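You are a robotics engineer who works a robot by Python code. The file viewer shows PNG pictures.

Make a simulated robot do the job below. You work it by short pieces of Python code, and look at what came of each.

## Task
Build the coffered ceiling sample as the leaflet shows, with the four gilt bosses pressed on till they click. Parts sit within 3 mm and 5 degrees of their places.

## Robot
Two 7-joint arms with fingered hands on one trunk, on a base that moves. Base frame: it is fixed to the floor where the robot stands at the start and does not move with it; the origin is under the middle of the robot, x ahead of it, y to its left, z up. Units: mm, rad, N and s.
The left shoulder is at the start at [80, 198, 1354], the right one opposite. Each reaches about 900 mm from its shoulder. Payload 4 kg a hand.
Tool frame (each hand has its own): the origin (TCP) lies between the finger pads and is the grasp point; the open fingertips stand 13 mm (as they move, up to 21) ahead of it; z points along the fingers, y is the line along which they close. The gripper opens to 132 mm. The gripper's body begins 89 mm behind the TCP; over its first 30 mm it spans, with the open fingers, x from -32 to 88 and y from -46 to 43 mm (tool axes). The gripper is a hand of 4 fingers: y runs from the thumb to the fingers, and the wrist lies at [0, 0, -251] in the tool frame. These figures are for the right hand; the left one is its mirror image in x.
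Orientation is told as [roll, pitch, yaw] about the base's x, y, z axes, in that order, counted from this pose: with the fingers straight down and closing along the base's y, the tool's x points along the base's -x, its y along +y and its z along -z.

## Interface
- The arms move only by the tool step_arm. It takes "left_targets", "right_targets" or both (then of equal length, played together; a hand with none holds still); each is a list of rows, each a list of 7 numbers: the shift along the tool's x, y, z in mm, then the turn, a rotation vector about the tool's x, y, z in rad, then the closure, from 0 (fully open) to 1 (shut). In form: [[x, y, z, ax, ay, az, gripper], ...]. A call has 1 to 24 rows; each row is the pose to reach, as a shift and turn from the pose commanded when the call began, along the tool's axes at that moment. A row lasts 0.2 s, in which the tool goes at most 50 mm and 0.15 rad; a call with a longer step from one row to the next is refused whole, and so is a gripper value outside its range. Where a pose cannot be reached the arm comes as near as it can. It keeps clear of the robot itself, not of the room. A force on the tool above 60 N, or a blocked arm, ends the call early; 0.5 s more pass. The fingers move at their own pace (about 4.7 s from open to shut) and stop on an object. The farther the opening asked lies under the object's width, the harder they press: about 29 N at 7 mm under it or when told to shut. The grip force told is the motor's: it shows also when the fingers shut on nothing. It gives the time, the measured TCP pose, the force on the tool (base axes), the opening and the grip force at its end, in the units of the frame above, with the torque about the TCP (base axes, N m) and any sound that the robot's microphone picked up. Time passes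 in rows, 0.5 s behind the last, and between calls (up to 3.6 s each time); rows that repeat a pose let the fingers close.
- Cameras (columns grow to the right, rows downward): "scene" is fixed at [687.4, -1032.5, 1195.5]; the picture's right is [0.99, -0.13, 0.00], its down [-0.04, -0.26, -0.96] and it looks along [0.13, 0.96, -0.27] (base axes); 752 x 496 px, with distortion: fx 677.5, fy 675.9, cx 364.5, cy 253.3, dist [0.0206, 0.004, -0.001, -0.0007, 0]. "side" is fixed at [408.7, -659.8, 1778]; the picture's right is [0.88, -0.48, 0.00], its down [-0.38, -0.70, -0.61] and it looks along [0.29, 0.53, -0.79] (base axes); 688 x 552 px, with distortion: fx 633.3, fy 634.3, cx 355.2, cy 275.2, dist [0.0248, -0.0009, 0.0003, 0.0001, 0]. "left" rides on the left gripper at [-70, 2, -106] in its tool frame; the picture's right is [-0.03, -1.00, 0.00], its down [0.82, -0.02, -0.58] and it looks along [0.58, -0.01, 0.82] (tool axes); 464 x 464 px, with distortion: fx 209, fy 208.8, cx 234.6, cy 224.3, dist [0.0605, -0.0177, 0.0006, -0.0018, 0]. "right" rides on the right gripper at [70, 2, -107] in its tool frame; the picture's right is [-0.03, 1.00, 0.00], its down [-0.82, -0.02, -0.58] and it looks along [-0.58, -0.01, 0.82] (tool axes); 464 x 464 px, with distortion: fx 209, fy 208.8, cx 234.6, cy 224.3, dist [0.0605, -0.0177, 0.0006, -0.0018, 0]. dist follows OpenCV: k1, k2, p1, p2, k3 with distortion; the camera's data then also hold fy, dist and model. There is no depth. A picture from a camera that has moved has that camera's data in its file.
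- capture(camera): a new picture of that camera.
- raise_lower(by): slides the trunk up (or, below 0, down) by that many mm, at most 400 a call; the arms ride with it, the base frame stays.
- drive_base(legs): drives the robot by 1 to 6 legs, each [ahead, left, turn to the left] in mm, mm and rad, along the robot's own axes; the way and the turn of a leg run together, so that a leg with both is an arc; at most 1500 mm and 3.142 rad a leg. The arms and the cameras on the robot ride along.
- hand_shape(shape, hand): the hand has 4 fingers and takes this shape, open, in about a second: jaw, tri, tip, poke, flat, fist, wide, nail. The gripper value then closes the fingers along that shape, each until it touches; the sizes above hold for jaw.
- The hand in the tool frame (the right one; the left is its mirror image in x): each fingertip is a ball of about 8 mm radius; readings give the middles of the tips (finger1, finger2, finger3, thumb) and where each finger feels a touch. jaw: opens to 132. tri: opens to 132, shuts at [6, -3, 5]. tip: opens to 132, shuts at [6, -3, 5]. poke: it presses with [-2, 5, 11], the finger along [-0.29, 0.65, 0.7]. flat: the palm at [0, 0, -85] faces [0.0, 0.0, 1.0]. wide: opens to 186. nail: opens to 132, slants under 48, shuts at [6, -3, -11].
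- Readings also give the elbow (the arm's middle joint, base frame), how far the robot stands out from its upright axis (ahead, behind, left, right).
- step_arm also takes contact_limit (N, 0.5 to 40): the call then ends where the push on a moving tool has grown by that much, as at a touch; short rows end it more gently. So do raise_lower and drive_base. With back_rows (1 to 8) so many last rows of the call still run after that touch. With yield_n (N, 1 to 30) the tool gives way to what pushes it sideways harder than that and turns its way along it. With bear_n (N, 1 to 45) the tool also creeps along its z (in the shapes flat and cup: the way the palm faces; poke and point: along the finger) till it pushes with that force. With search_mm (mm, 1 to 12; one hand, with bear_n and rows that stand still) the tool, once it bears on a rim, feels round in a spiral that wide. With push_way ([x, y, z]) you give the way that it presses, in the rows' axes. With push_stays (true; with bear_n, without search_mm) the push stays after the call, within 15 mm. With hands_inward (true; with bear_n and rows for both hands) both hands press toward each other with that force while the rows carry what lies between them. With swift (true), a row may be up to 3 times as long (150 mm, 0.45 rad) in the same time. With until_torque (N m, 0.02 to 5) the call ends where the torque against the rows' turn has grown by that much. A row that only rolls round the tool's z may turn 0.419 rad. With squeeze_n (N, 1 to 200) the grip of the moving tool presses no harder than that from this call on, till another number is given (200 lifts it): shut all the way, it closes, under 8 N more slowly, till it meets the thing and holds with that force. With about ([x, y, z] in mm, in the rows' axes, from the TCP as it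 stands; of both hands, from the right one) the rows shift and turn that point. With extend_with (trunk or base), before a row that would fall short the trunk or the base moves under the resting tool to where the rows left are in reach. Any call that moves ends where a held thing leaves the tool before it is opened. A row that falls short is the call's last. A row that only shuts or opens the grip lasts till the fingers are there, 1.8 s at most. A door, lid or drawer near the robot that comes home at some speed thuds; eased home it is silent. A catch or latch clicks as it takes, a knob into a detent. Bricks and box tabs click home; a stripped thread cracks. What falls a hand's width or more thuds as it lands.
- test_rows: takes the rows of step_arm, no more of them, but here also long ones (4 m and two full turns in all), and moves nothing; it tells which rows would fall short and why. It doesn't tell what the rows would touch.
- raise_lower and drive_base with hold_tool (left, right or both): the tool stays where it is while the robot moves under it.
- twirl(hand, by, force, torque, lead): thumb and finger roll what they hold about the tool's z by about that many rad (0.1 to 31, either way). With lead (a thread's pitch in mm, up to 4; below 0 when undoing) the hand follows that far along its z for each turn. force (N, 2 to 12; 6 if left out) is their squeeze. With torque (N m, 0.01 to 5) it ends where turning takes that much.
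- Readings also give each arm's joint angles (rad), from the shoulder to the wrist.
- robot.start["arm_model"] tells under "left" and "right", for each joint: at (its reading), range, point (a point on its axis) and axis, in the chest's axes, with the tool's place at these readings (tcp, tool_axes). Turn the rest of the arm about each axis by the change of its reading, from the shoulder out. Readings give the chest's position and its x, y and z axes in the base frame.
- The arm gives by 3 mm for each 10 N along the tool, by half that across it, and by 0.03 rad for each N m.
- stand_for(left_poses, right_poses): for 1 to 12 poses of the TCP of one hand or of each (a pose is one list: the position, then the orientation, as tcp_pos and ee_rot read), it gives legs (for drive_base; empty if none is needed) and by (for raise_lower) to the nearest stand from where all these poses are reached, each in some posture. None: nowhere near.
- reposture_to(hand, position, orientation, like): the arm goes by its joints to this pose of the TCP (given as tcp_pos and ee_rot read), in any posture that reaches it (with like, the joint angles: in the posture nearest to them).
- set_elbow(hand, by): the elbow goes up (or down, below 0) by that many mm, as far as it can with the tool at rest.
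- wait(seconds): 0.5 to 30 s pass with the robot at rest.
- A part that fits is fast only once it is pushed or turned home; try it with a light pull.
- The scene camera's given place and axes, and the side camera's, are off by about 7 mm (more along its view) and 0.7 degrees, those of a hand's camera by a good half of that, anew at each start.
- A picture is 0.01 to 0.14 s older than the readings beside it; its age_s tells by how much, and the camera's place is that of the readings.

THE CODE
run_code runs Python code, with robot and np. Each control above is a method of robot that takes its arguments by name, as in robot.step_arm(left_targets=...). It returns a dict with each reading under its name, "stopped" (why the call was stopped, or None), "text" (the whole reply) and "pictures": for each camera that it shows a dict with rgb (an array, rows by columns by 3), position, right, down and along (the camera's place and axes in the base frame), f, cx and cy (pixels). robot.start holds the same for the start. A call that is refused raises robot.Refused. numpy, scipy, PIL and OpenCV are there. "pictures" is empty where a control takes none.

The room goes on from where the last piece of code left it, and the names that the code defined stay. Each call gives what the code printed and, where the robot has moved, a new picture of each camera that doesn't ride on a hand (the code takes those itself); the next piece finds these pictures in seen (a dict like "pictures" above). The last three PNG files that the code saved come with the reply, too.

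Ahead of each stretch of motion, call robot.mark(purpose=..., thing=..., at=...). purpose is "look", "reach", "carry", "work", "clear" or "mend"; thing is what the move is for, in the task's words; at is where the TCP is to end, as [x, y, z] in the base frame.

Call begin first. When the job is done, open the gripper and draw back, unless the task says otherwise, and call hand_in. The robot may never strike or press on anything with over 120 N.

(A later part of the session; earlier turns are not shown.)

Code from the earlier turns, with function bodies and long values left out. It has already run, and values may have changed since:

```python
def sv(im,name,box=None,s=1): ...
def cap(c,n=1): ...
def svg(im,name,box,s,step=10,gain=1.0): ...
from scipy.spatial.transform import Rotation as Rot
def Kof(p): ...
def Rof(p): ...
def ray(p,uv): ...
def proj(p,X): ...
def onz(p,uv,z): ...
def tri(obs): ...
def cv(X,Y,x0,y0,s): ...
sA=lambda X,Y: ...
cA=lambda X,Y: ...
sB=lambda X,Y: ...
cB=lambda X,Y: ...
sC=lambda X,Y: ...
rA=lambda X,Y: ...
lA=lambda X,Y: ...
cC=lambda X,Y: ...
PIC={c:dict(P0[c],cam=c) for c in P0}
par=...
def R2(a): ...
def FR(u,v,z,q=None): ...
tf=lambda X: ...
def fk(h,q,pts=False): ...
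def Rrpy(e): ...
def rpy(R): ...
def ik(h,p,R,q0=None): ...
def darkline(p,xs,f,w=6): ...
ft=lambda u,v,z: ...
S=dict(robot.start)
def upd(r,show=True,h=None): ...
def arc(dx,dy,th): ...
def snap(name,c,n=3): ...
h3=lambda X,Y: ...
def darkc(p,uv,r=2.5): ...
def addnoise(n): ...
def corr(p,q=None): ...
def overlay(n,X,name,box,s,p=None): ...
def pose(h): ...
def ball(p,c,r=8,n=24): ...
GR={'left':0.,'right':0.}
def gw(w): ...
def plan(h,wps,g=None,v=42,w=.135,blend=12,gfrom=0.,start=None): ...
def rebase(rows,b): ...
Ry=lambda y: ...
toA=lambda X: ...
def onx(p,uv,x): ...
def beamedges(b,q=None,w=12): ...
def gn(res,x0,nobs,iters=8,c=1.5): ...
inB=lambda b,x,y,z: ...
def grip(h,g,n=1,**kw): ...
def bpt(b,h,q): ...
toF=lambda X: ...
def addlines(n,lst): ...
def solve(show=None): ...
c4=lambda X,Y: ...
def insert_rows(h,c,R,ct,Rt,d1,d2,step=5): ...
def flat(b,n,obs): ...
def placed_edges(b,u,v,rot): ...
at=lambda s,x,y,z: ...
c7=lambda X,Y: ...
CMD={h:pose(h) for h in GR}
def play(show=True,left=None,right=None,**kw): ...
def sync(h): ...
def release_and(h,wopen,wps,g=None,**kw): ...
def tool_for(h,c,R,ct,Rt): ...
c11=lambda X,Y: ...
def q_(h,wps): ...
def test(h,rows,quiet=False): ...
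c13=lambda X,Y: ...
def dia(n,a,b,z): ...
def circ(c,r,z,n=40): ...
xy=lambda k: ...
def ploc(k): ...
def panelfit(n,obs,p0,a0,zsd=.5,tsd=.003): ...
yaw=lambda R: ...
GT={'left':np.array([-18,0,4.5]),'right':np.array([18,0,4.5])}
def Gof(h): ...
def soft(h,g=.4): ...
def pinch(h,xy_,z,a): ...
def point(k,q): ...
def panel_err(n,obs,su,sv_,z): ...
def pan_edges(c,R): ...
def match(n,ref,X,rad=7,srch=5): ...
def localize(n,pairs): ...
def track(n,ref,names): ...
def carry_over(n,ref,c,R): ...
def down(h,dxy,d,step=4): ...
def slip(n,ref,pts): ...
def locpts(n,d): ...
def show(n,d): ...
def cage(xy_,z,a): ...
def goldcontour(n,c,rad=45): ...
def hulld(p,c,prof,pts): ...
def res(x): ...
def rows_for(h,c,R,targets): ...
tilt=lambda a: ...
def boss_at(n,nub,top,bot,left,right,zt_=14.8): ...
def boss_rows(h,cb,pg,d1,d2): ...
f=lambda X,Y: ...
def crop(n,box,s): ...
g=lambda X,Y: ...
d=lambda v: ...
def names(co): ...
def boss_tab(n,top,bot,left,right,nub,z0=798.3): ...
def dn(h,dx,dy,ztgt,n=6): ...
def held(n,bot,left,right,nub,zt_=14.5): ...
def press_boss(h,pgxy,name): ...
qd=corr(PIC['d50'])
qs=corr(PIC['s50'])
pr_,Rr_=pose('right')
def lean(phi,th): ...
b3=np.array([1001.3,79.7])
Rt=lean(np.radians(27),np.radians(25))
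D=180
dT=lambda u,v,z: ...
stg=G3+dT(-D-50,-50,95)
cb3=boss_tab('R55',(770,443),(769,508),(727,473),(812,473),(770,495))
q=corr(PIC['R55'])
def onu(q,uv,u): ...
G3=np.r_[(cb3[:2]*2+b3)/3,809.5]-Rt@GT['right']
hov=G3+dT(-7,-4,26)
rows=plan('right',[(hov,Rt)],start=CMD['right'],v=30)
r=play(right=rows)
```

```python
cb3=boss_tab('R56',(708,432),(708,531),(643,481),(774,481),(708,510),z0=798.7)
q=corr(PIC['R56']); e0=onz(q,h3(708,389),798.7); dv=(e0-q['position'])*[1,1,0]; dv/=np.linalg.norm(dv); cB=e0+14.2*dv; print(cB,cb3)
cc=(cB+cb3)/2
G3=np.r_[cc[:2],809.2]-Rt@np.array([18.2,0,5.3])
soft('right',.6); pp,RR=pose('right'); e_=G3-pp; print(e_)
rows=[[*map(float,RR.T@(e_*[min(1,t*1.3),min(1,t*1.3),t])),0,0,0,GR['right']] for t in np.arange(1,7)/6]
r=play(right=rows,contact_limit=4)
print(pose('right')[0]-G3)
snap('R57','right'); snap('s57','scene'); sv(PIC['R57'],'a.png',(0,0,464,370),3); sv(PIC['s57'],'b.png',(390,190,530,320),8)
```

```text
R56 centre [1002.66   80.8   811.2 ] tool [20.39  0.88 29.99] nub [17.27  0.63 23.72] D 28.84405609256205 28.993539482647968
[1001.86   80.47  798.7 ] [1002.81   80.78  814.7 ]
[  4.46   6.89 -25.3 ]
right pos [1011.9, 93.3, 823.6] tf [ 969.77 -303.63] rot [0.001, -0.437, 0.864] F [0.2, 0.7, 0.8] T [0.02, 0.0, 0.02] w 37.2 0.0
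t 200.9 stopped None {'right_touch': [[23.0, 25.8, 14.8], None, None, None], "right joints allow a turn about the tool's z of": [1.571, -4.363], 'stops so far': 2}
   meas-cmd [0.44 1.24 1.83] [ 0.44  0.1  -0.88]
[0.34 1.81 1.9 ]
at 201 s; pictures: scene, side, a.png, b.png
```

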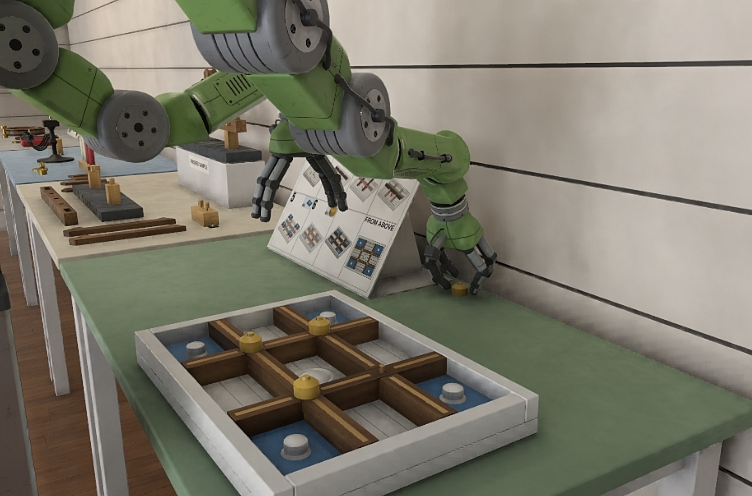

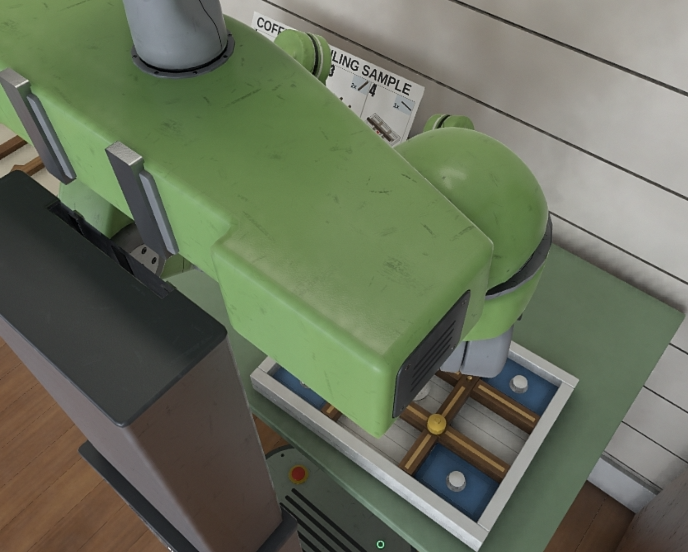

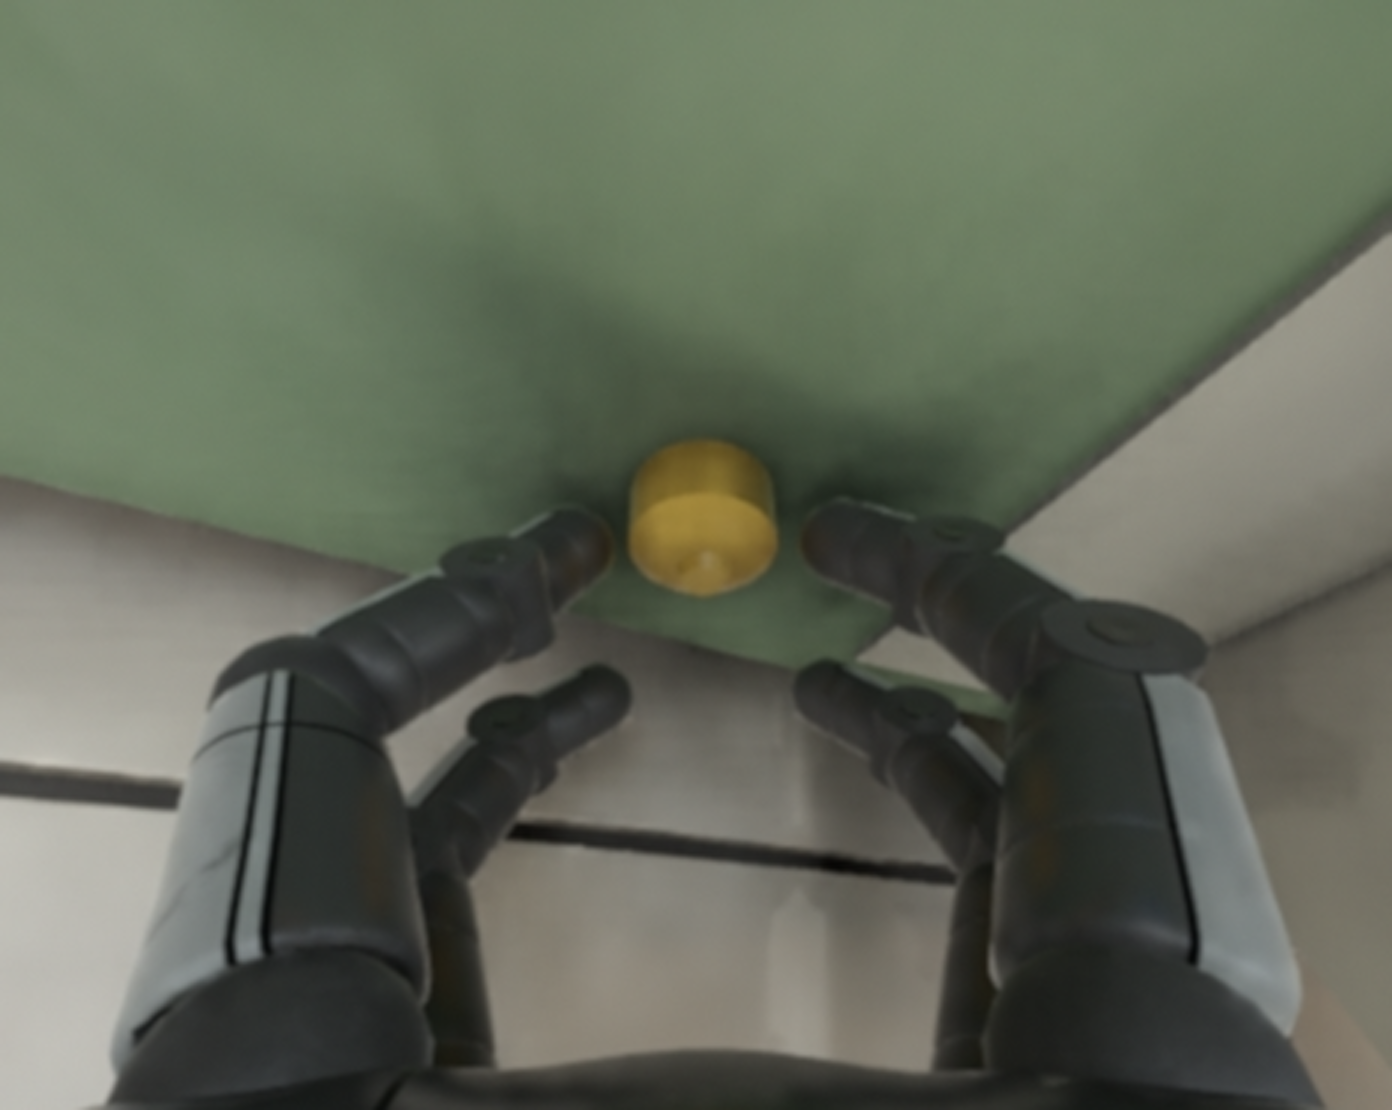

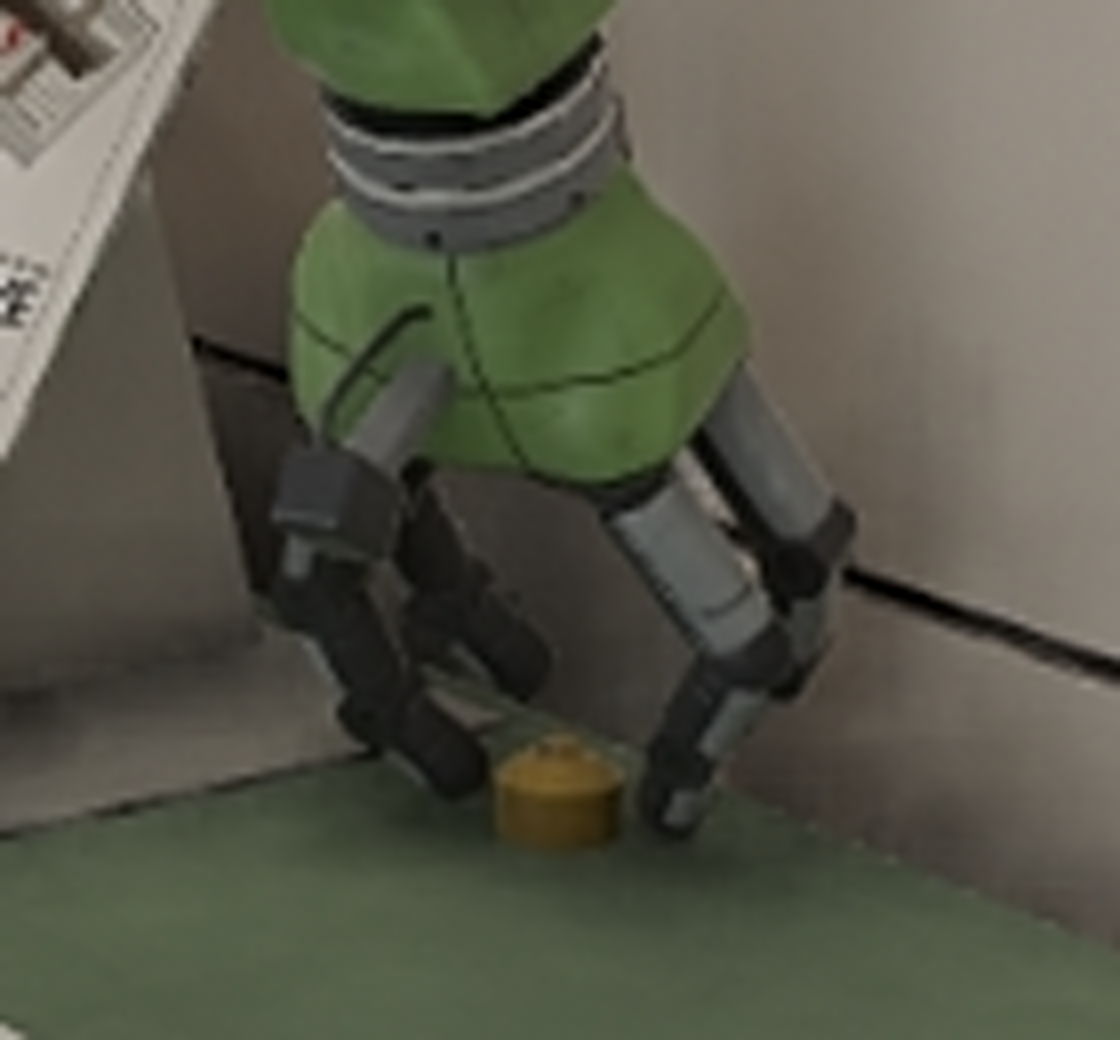

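```python
RR=pose('right')[1]; s_=[*map(float,RR.T@np.array([-0.3,-1.4,0])),0,0,0]
r=play(right=[s_+[gw(33)],s_+[gw(14)]],squeeze_n=18)
print(r['right_fingertips'],pose('right')[0]-G3)
snap('R58','right'); snap('s58','scene'); sv(PIC['R58'],'a.png',(130,110,340,270),6); sv(PIC['s58'],'b.png',(420,250,500,310),14)
PG=pose('right')
```

```text
right pos [1010.0, 90.4, 821.7] tf [ 966.9  -305.58] rot [0.001, -0.437, 0.864] F [1.7, 0.0, -0.4] T [0.02, -0.01, -0.02] w 23.2 17.7
t 201.9 stopped None {'right_touch': [[17.9, 14.2, 2.4], None, None, [19.4, -14.2, 3.7]], "right joints allow a turn about the tool's z of": [1.571, -4.363], 'stops so far': 2}
   meas-cmd [-1.16 -0.26 -0.07] [ 0.44  0.1  -0.88]
[[18.2, 18.0, 3.8], [-18.1, 6.7, 0.2], [-18.4, -4.8, 0.2], [17.2, -18.9, 4.8]] [-1.56 -1.09  0.  ]
at 202 s; pictures: scene, side, a.png, b.png
```

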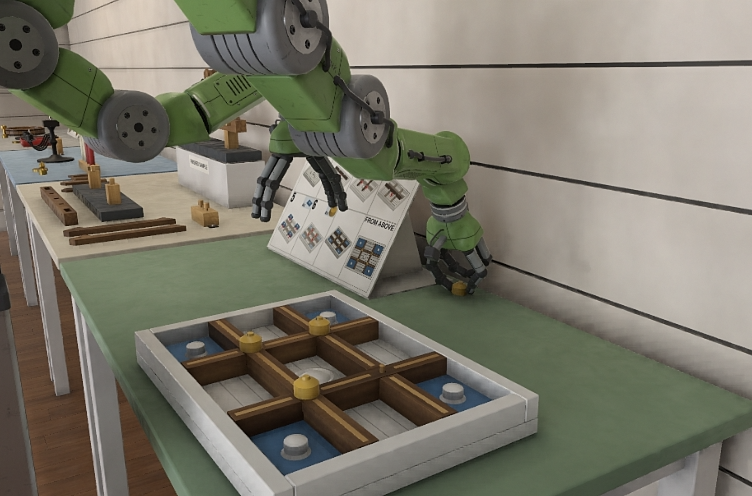

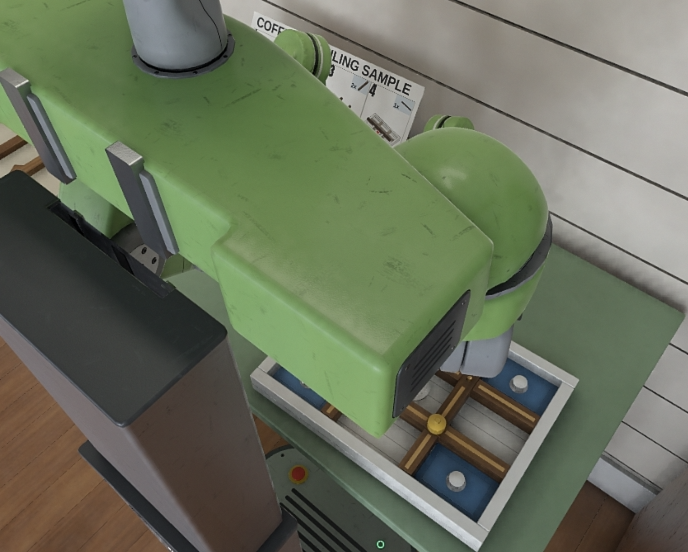

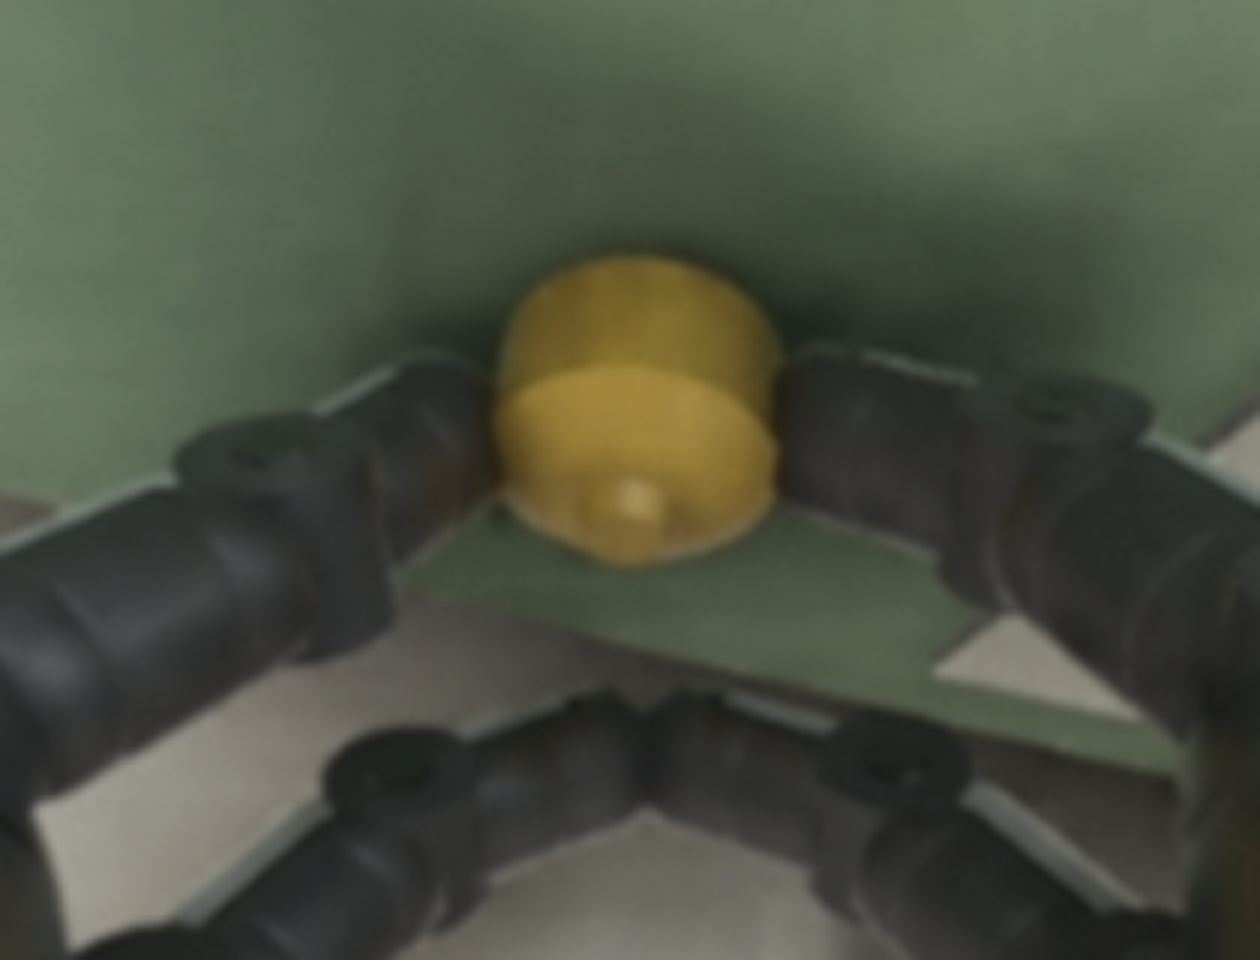

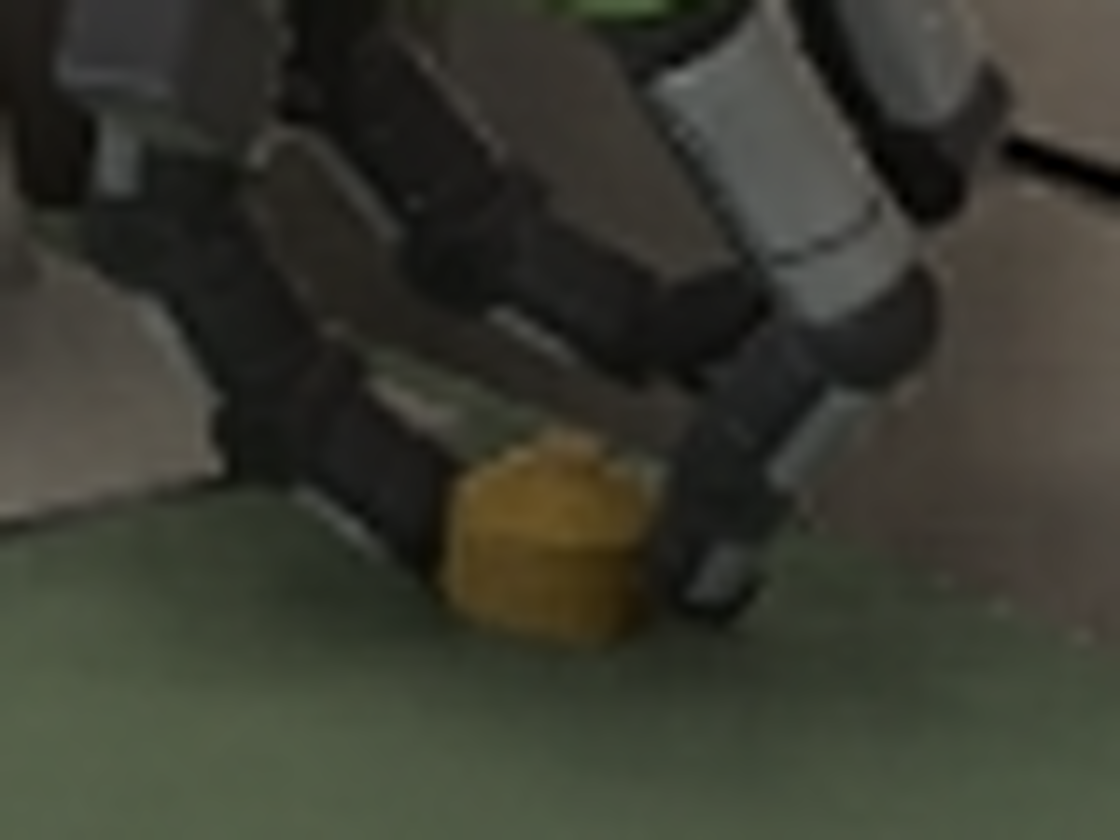

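```python
BT=PG[1].T@(np.r_[cc[:2],799.5]-PG[0]); print('boss bottom in tool',BT)
pg4=FR(50,-75,49); T4=pg4-Rt@BT
robot.mark(purpose='carry',thing='fourth gilt boss to the far-right peg',at=[float(x) for x in T4])
soft('right',.5)
rows=plan('right',[(CMD['right'][0]+dT(-5,-5,35),Rt),(CMD['right'][0]+dT(-50,-70,78),Rt),(T4+dT(180,0,36),Rt)],start=CMD['right'],blend=10,v=36)
assert 'every row' in test('right',rows)
r=play(right=rows)
if not r['stopped'] and r.get('right_touch'):
    r=upd(robot.drive_base(legs=[[-180,0,0]])); print(tf(np.r_[r['robot x, y, heading'][:2],0]))
    sync('left'); sync('right')
print(toF(pose('right')[0]+pose('right')[1]@BT))
snap('R59','right'); snap('s59','scene'); sv(PIC['R59'],'a.png',(0,0,464,370),3); sv(PIC['s59'],'b.png',(335,300,425,385),12)
```

```text
boss bottom in tool [20.64 -0.54 14.86]
13 every row is in reach
right pos [970.8, -234.7, 907.0] tf [ 805.51 -590.5 ] rot [0.003, -0.437, 0.864] F [-0.6, -0.6, 0.6] T [0.0, 0.0, -0.01] w 22.8 17.8
t 205.1 stopped None {'right_touch': [[18.2, 12.7, 3.5], None, None, [18.6, -14.8, 3.9]], "right joints allow a turn about the tool's z of": [2.443, -3.491], 'stops so far': 2}
   meas-cmd [-0.51 -0.42  1.99] [ 2.27  1.64 -1.34]
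left pos [556.9, 47.0, 963.0] tf [ 532.04 -171.12] rot [-0.005, -0.001, 2.008] F [0.5, -0.2, 0.0] T [-0.01, 0.02, 0.01] w 131.4 0.0
right pos [803.1, -304.5, 907.3] tf [ 623.86 -590.33] rot [0.001, -0.439, 0.864] F [0.4, 0.4, -0.5] T [0.01, 0.0, -0.03] w 22.5 18.0
t 207.1 stopped None {'right_touch': [[17.8, 14.4, 3.5], None, None, [19.4, -14.0, 3.9]], 'stops so far': 2}
[ 129.39 -433.04    0.  ]
[ 47.76 -74.85  87.26]
at 207 s; pictures: scene, side, a.png, b.png
```

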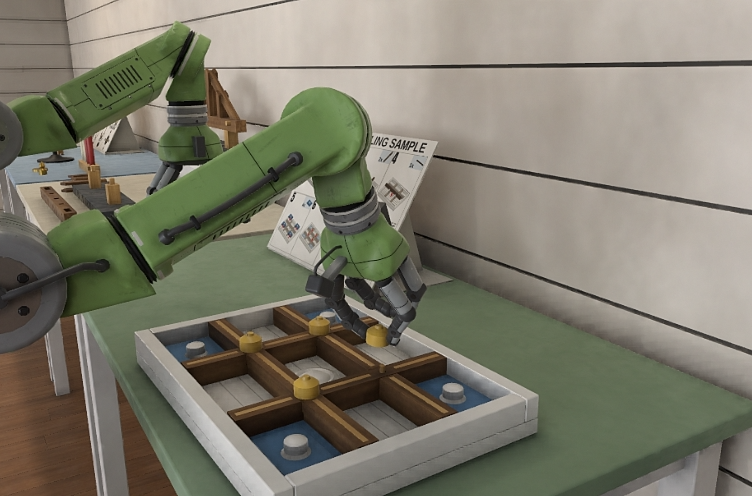

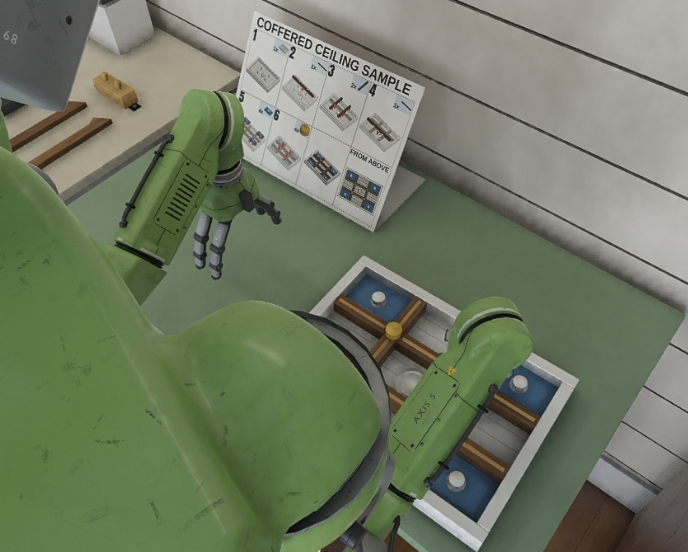

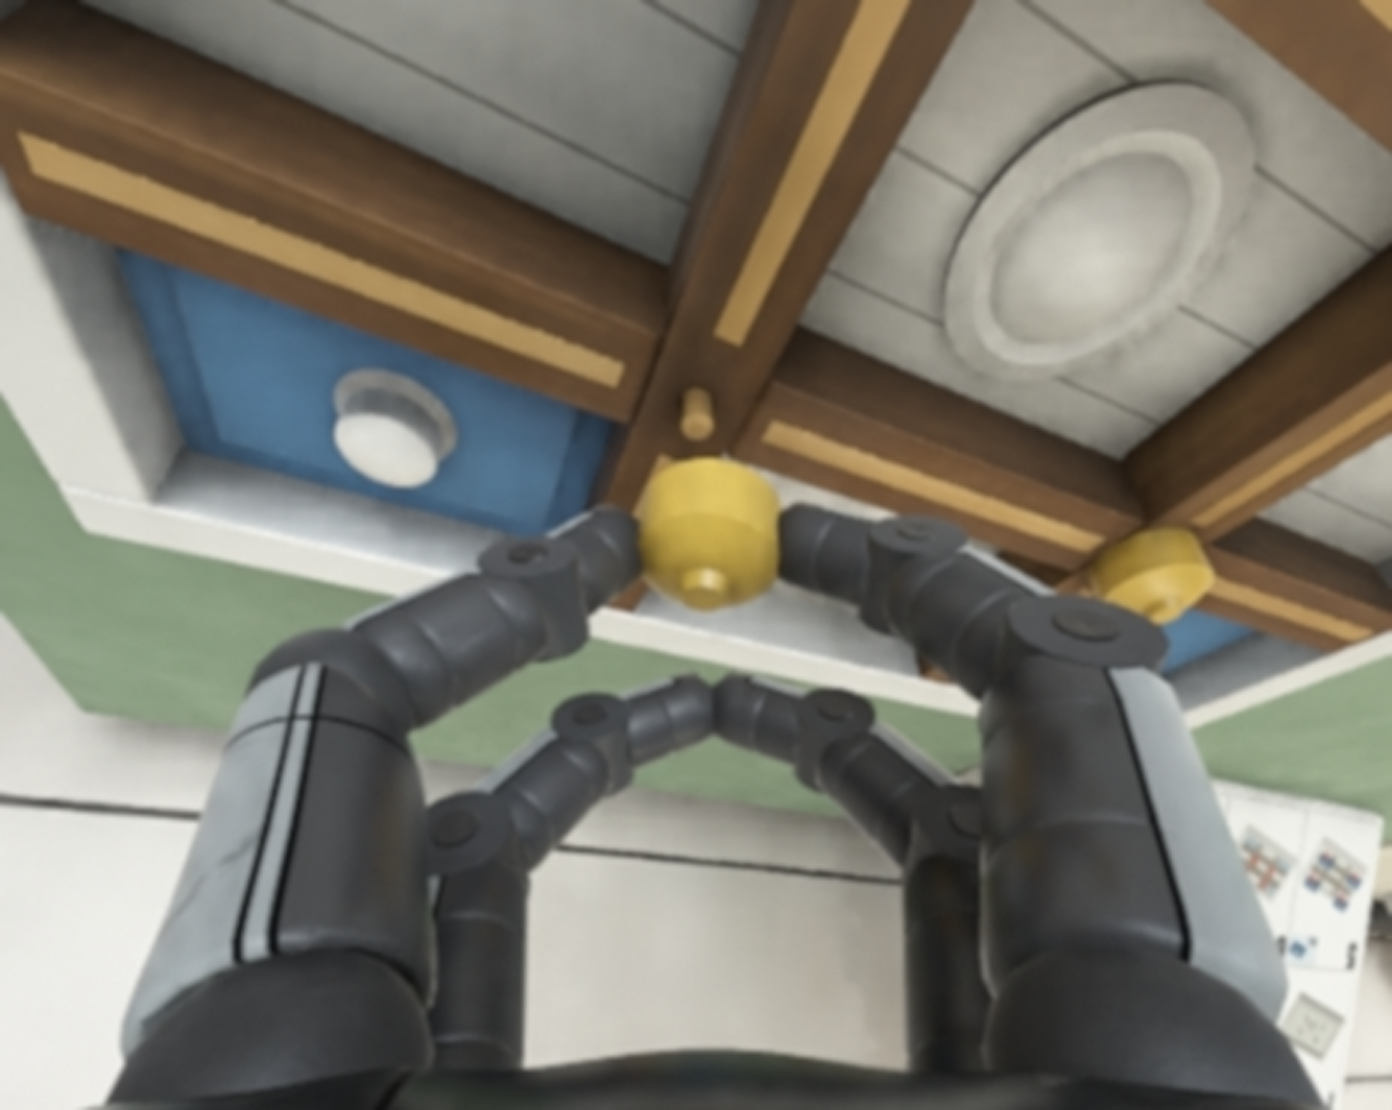

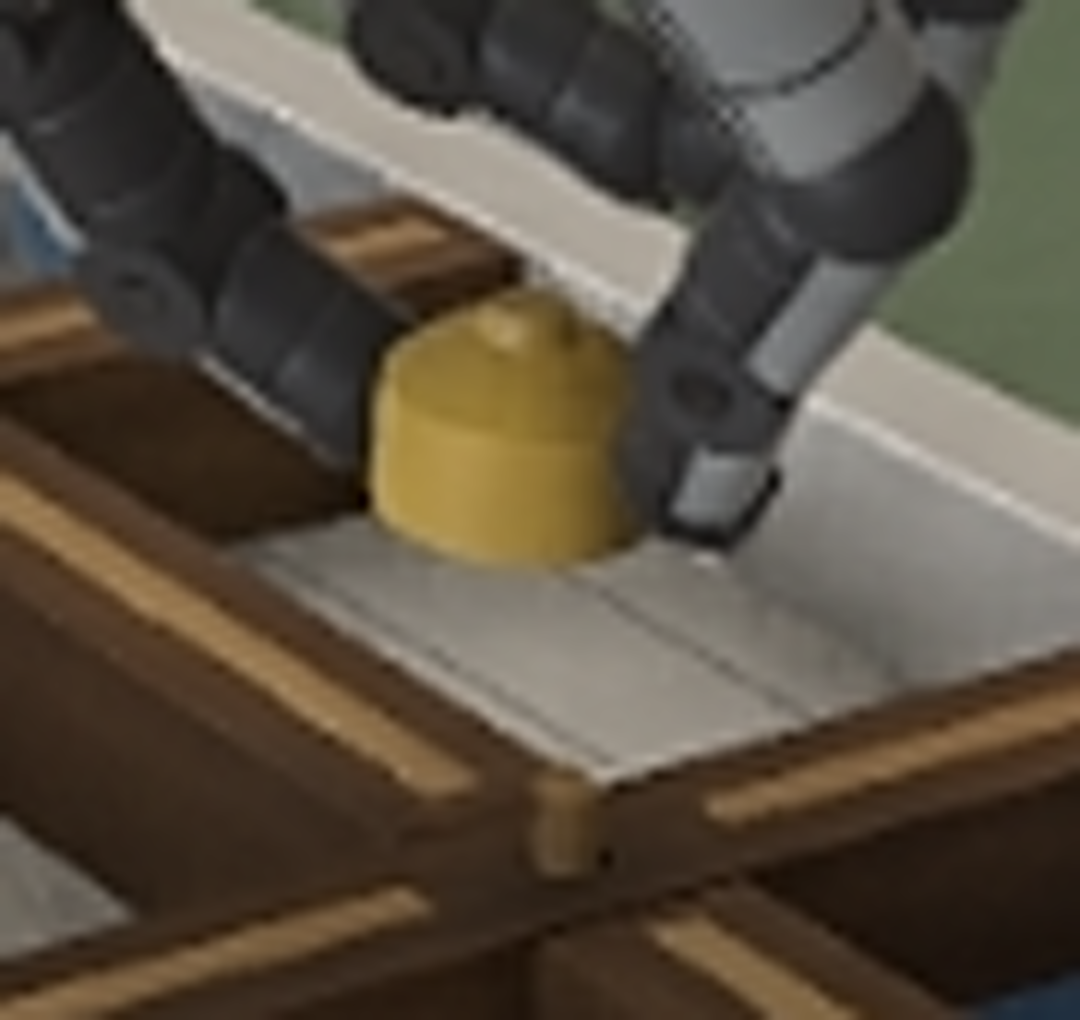

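```python
locpts('R59',{'pl:A:o2':(620,375),'pl:A:e2':(24,151),'pl:SR:i1':(727,341),'pl:A:i2':(766,430),'pl:SL:i1':(1201,525),'pl:A:e1':(1362,636)})
from scipy.optimize import least_squares
sc=lambda X,Y:np.array([335+X/12-.5,300+Y/12-.5])
qs=corr(PIC['s59']); qh=corr(PIC['R59'])
offs=np.mean([sc(*u)-proj(qs,np.array([point(k_,par)]))[0] for k_,u in {'pl:A:i2':(455,790),'pl:SR:i1':(420,897),'pl:SR:o1':(715,813),'pl:A:o2':(672,920)}.items()],axis=0)
print('scene offset',offs, sc(563,783)-proj(qs,np.array([FR(50,-75,57.2)]))[0])
def bmodel(x):
    Rb=Rot.from_rotvec([x[3],x[4],0]).as_matrix(); t=np.linspace(0,2*np.pi,721); ring=np.c_[np.cos(t),np.sin(t),0*t]
    return x[:3]+(ring*x[5])@Rb.T, x[:3]+(ring*x[5]+[0,0,x[6]])@Rb.T, x[:3]+Rb@[0,0,x[7]]
def bfit(views,x0):
    def res(x):
        bo,li,nb=bmodel(x); out=[]
        for q_,o_,B_,L_,N_ in views:
            for ring,P_ in ((bo,B_),(li,L_)):
                U=proj(q_,ring)+o_; c_=U.mean(0)
                for u in P_:
                    j=np.argmin(np.linalg.norm(U-u,axis=1)); tg=U[(j+1)%720]-U[j-1 if j else 719]; nn=np.array([tg[1],-tg[0]]); nn/=np.linalg.norm(nn)
                    out.append((u-U[j])@nn)
            if N_ is not None: out+=list(proj(q_,np.array([nb]))[0]+o_-N_)
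        return np.r_[out,(x[5]-14.2)/.7,(x[6]-13.5)/2,(x[7]-20.5)/2]
    s_=least_squares(res,x0,diff_step=None,x_scale=[1,1,1,.05,.05,1,1,1]); x=s_.x
    print('bottom',toF(x[:3]),'tilt deg',np.degrees(x[3:5]),'dims',x[5:],'rms',s_.fun.std()); return x
VH=([np.array(h3(*u)) for u in [(710,457),(665,470),(755,470),(646,492),(775,492)]],[np.array(h3(*u)) for u in [(708,514),(665,523),(755,530),(755,593),(778,556)]],np.array(h3(703,596)))
VS=([sc(*u) for u in [(372,505),(420,548),(470,563),(520,570),(580,562),(630,540)]],[sc(*u) for u in [(379,378),(400,408),(450,430),(520,442),(590,440)]],sc(528,303))
xb=bfit([(qh,0,*VH),(qs,offs,*VS)],np.r_[pose('right')[0]+pose('right')[1]@BT,0,0,14.2,13.5,20.5])
bo,li,nb=bmodel(xb)
overlay('R59',np.vstack([bo[::30],li[::30],nb]),'a.png',(195,125,280,215),12)
```

```text
loc R59 6 [ 0.09 -1.04 -0.67] [ 1.8   3.15 -2.27] rms 0.54
scene offset [-0.03  0.22] [-0.23  0.4 ]
bottom [ 44.74 -74.11  86.95] tilt deg [1.8  4.84] dims [13.47 13.23 20.98] rms 0.42368833307968007
at 207 s; pictures: a.png
```

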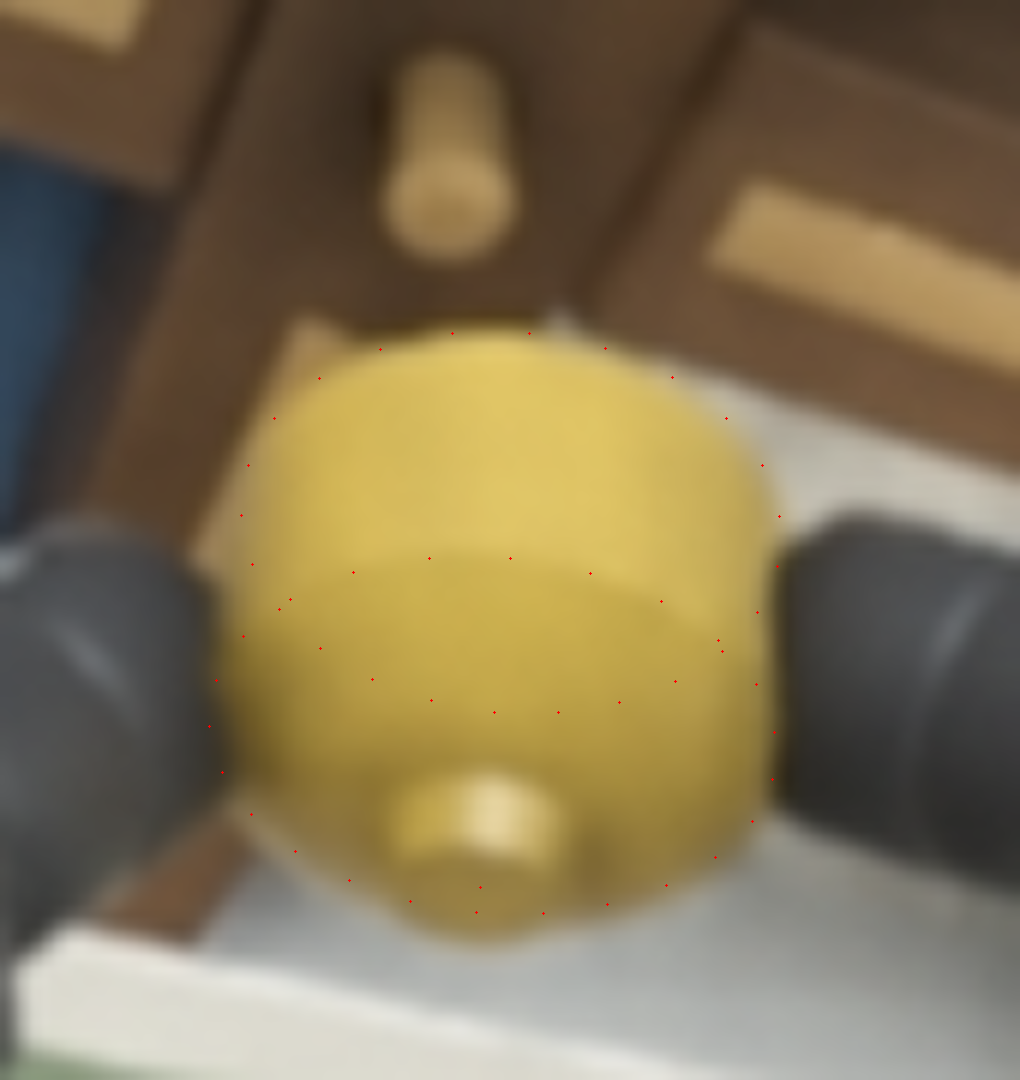

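```python
pp,RR=PIC['R59']['tcp'],PIC['R59']['R']; print(pp-pose('right')[0])
dR=Rot.from_rotvec(-.7*np.r_[xb[3:5],0]).as_matrix()
BT2=RR.T@(xb[:3]-pp); print(BT2)
Rn=dR@RR; Pn=FR(50,-75,64)-Rn@BT2
CMD['right']=(pp,RR)
rows=plan('right',[(Pn,Rn)],start=CMD['right'],v=12,w=.04)
r=play(right=rows)
snap('R60','right'); snap('s60','scene'); sv(PIC['R60'],'a.png',(0,0,464,370),3); sv(PIC['s60'],'b.png',(335,300,425,385),12)
print(toF(pose('right')[0]+pose('right')[1]@BT2))
```

```text
[0. 0. 0.]
[22.99  1.39 14.1 ]
right pos [808.0, -300.9, 884.4] tf [ 629.77 -588.89] rot [-0.062, -0.461, 0.894] F [0.1, -0.2, -0.4] T [0.04, 0.01, 0.02] w 22.5 17.5
t 208.3 stopped None {'right_touch': [[17.5, 13.9, 2.5], None, None, [19.4, -14.5, 3.5]], "right joints allow a turn about the tool's z of": [2.443, -3.491], 'stops so far': 2}
   meas-cmd [ 1.1   1.67 -0.31] [2.69 1.44 2.65]
[ 51.72 -73.92  63.68]
at 208 s; pictures: scene, side, a.png, b.png
```

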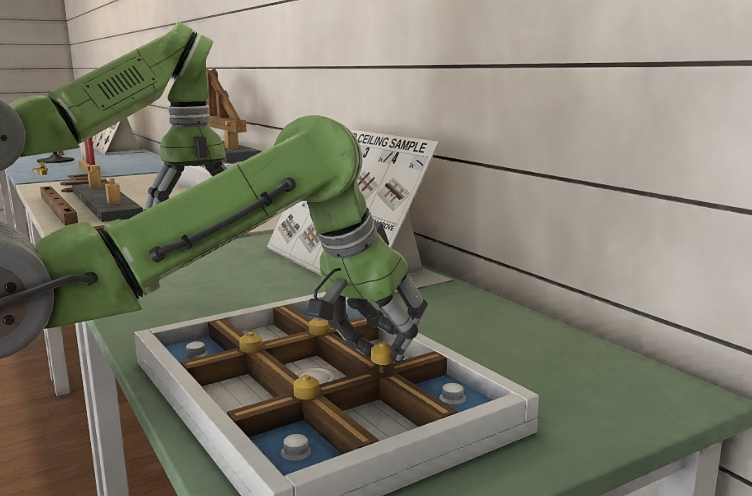

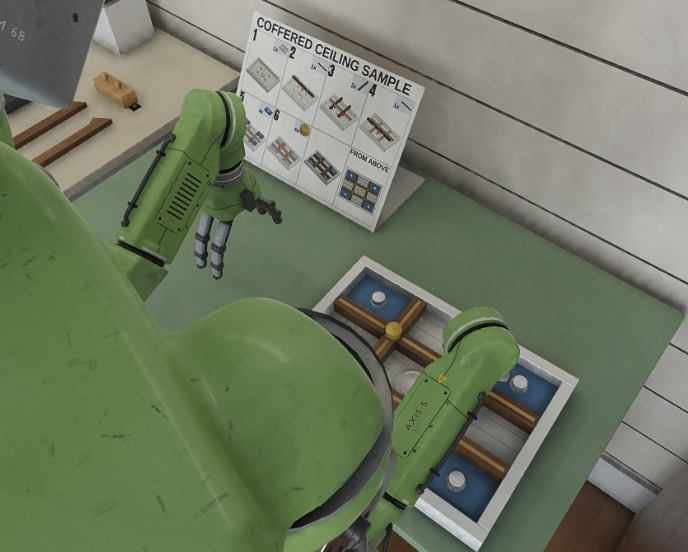

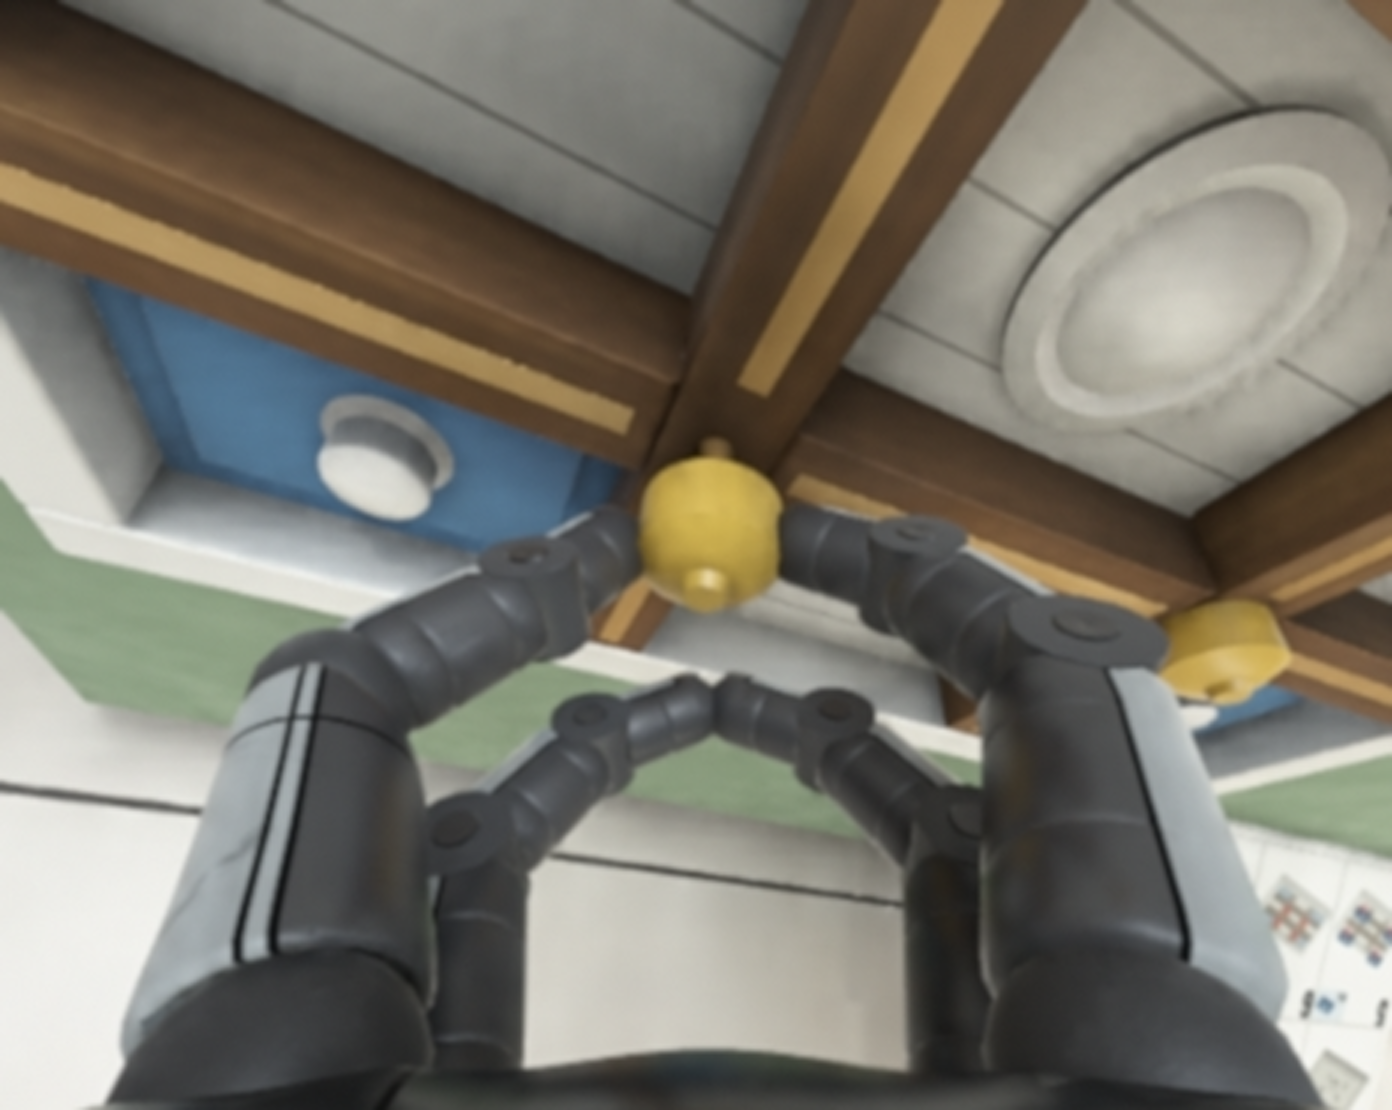

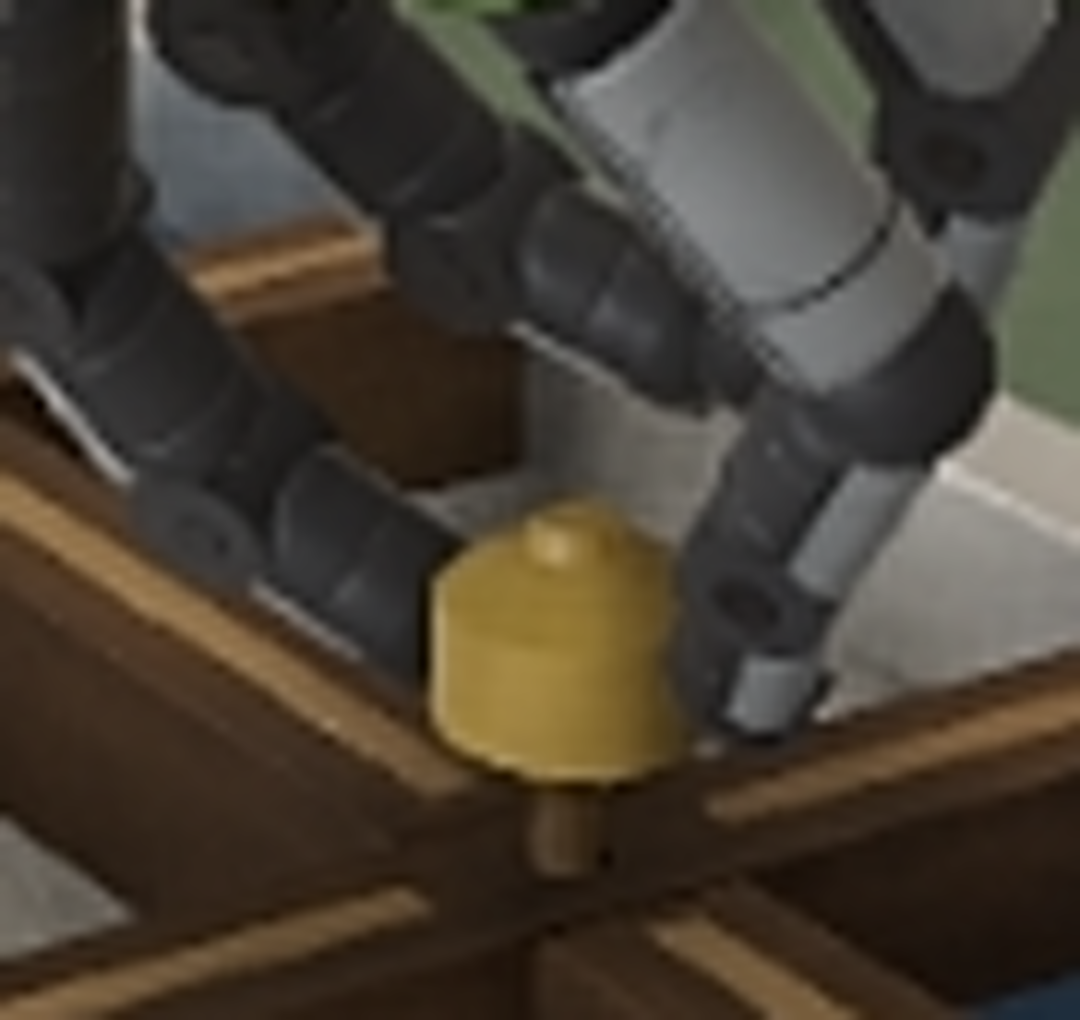

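```python
locpts('R60',{'pl:A:o2':(630,423),'pl:SR:i1':(753,391),'pl:A:i2':(792,485),'pl:SL:i1':(1277,594),'pl:SR:e1':(609,640)})
qh=corr(PIC['R60'])
VS=([sc(*u) for u in [(431,715),(470,755),(520,778),(575,786),(640,776),(685,752)]],[sc(*u) for u in [(432,592),(470,632),(520,648),(575,655),(640,645)]],sc(578,512))
xb=bfit([(qh,0,*VH),(qs,offs,*VS)],np.r_[pose('right')[0]+pose('right')[1]@BT2,0,0,14.2,13.5,20.5])
print(toF(onz(corr(PIC['R59']),(195+450/12-.5,125+208/12-.5),par['zt']+57.2)))
```

```text
loc R60 5 [ 0.34 -1.48 -0.5 ] [ 1.32 -0.83  2.06] rms 0.42
bottom [ 50.97 -74.81  63.38] tilt deg [0.62 1.86] dims [13.5  13.34 21.08] rms 0.38433533703912953
[ 49.82 -75.02  57.2 ]
at 208 s; pictures: none, as the robot has not moved
```

```python
soft('right',.8)
h0=toF(xb[:3])[2]-49
r=play(right=boss_rows('right',xb[:3],FR(49.9,-75,0),h0-10.3,h0),contact_limit=6)
print(toF(pose('right')[0]+pose('right')[1]@BT2),r.get('heard'))
snap('s61','scene'); sv(PIC['s61'],'b.png',(335,300,425,385),12)
```

```text
right pos [807.8, -301.9, 871.7] tf [ 629.2  -589.74] rot [-0.062, -0.461, 0.892] F [-1.7, -0.9, 2.8] T [0.0, 0.09, 0.02] w 22.7 17.8
t 210.2 stopped None {'right_touch': [[18.2, 13.6, 5.4], None, None, [19.7, -13.6, 3.9]], "right joints allow a turn about the tool's z of": [2.443, -3.491], 'stops so far': 2}
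   meas-cmd [ 0.91 -0.04  1.32] [ 0.54  0.29 -1.47]
[ 51.1  -74.71  50.98] None
at 210 s; pictures: scene, side, b.png
```

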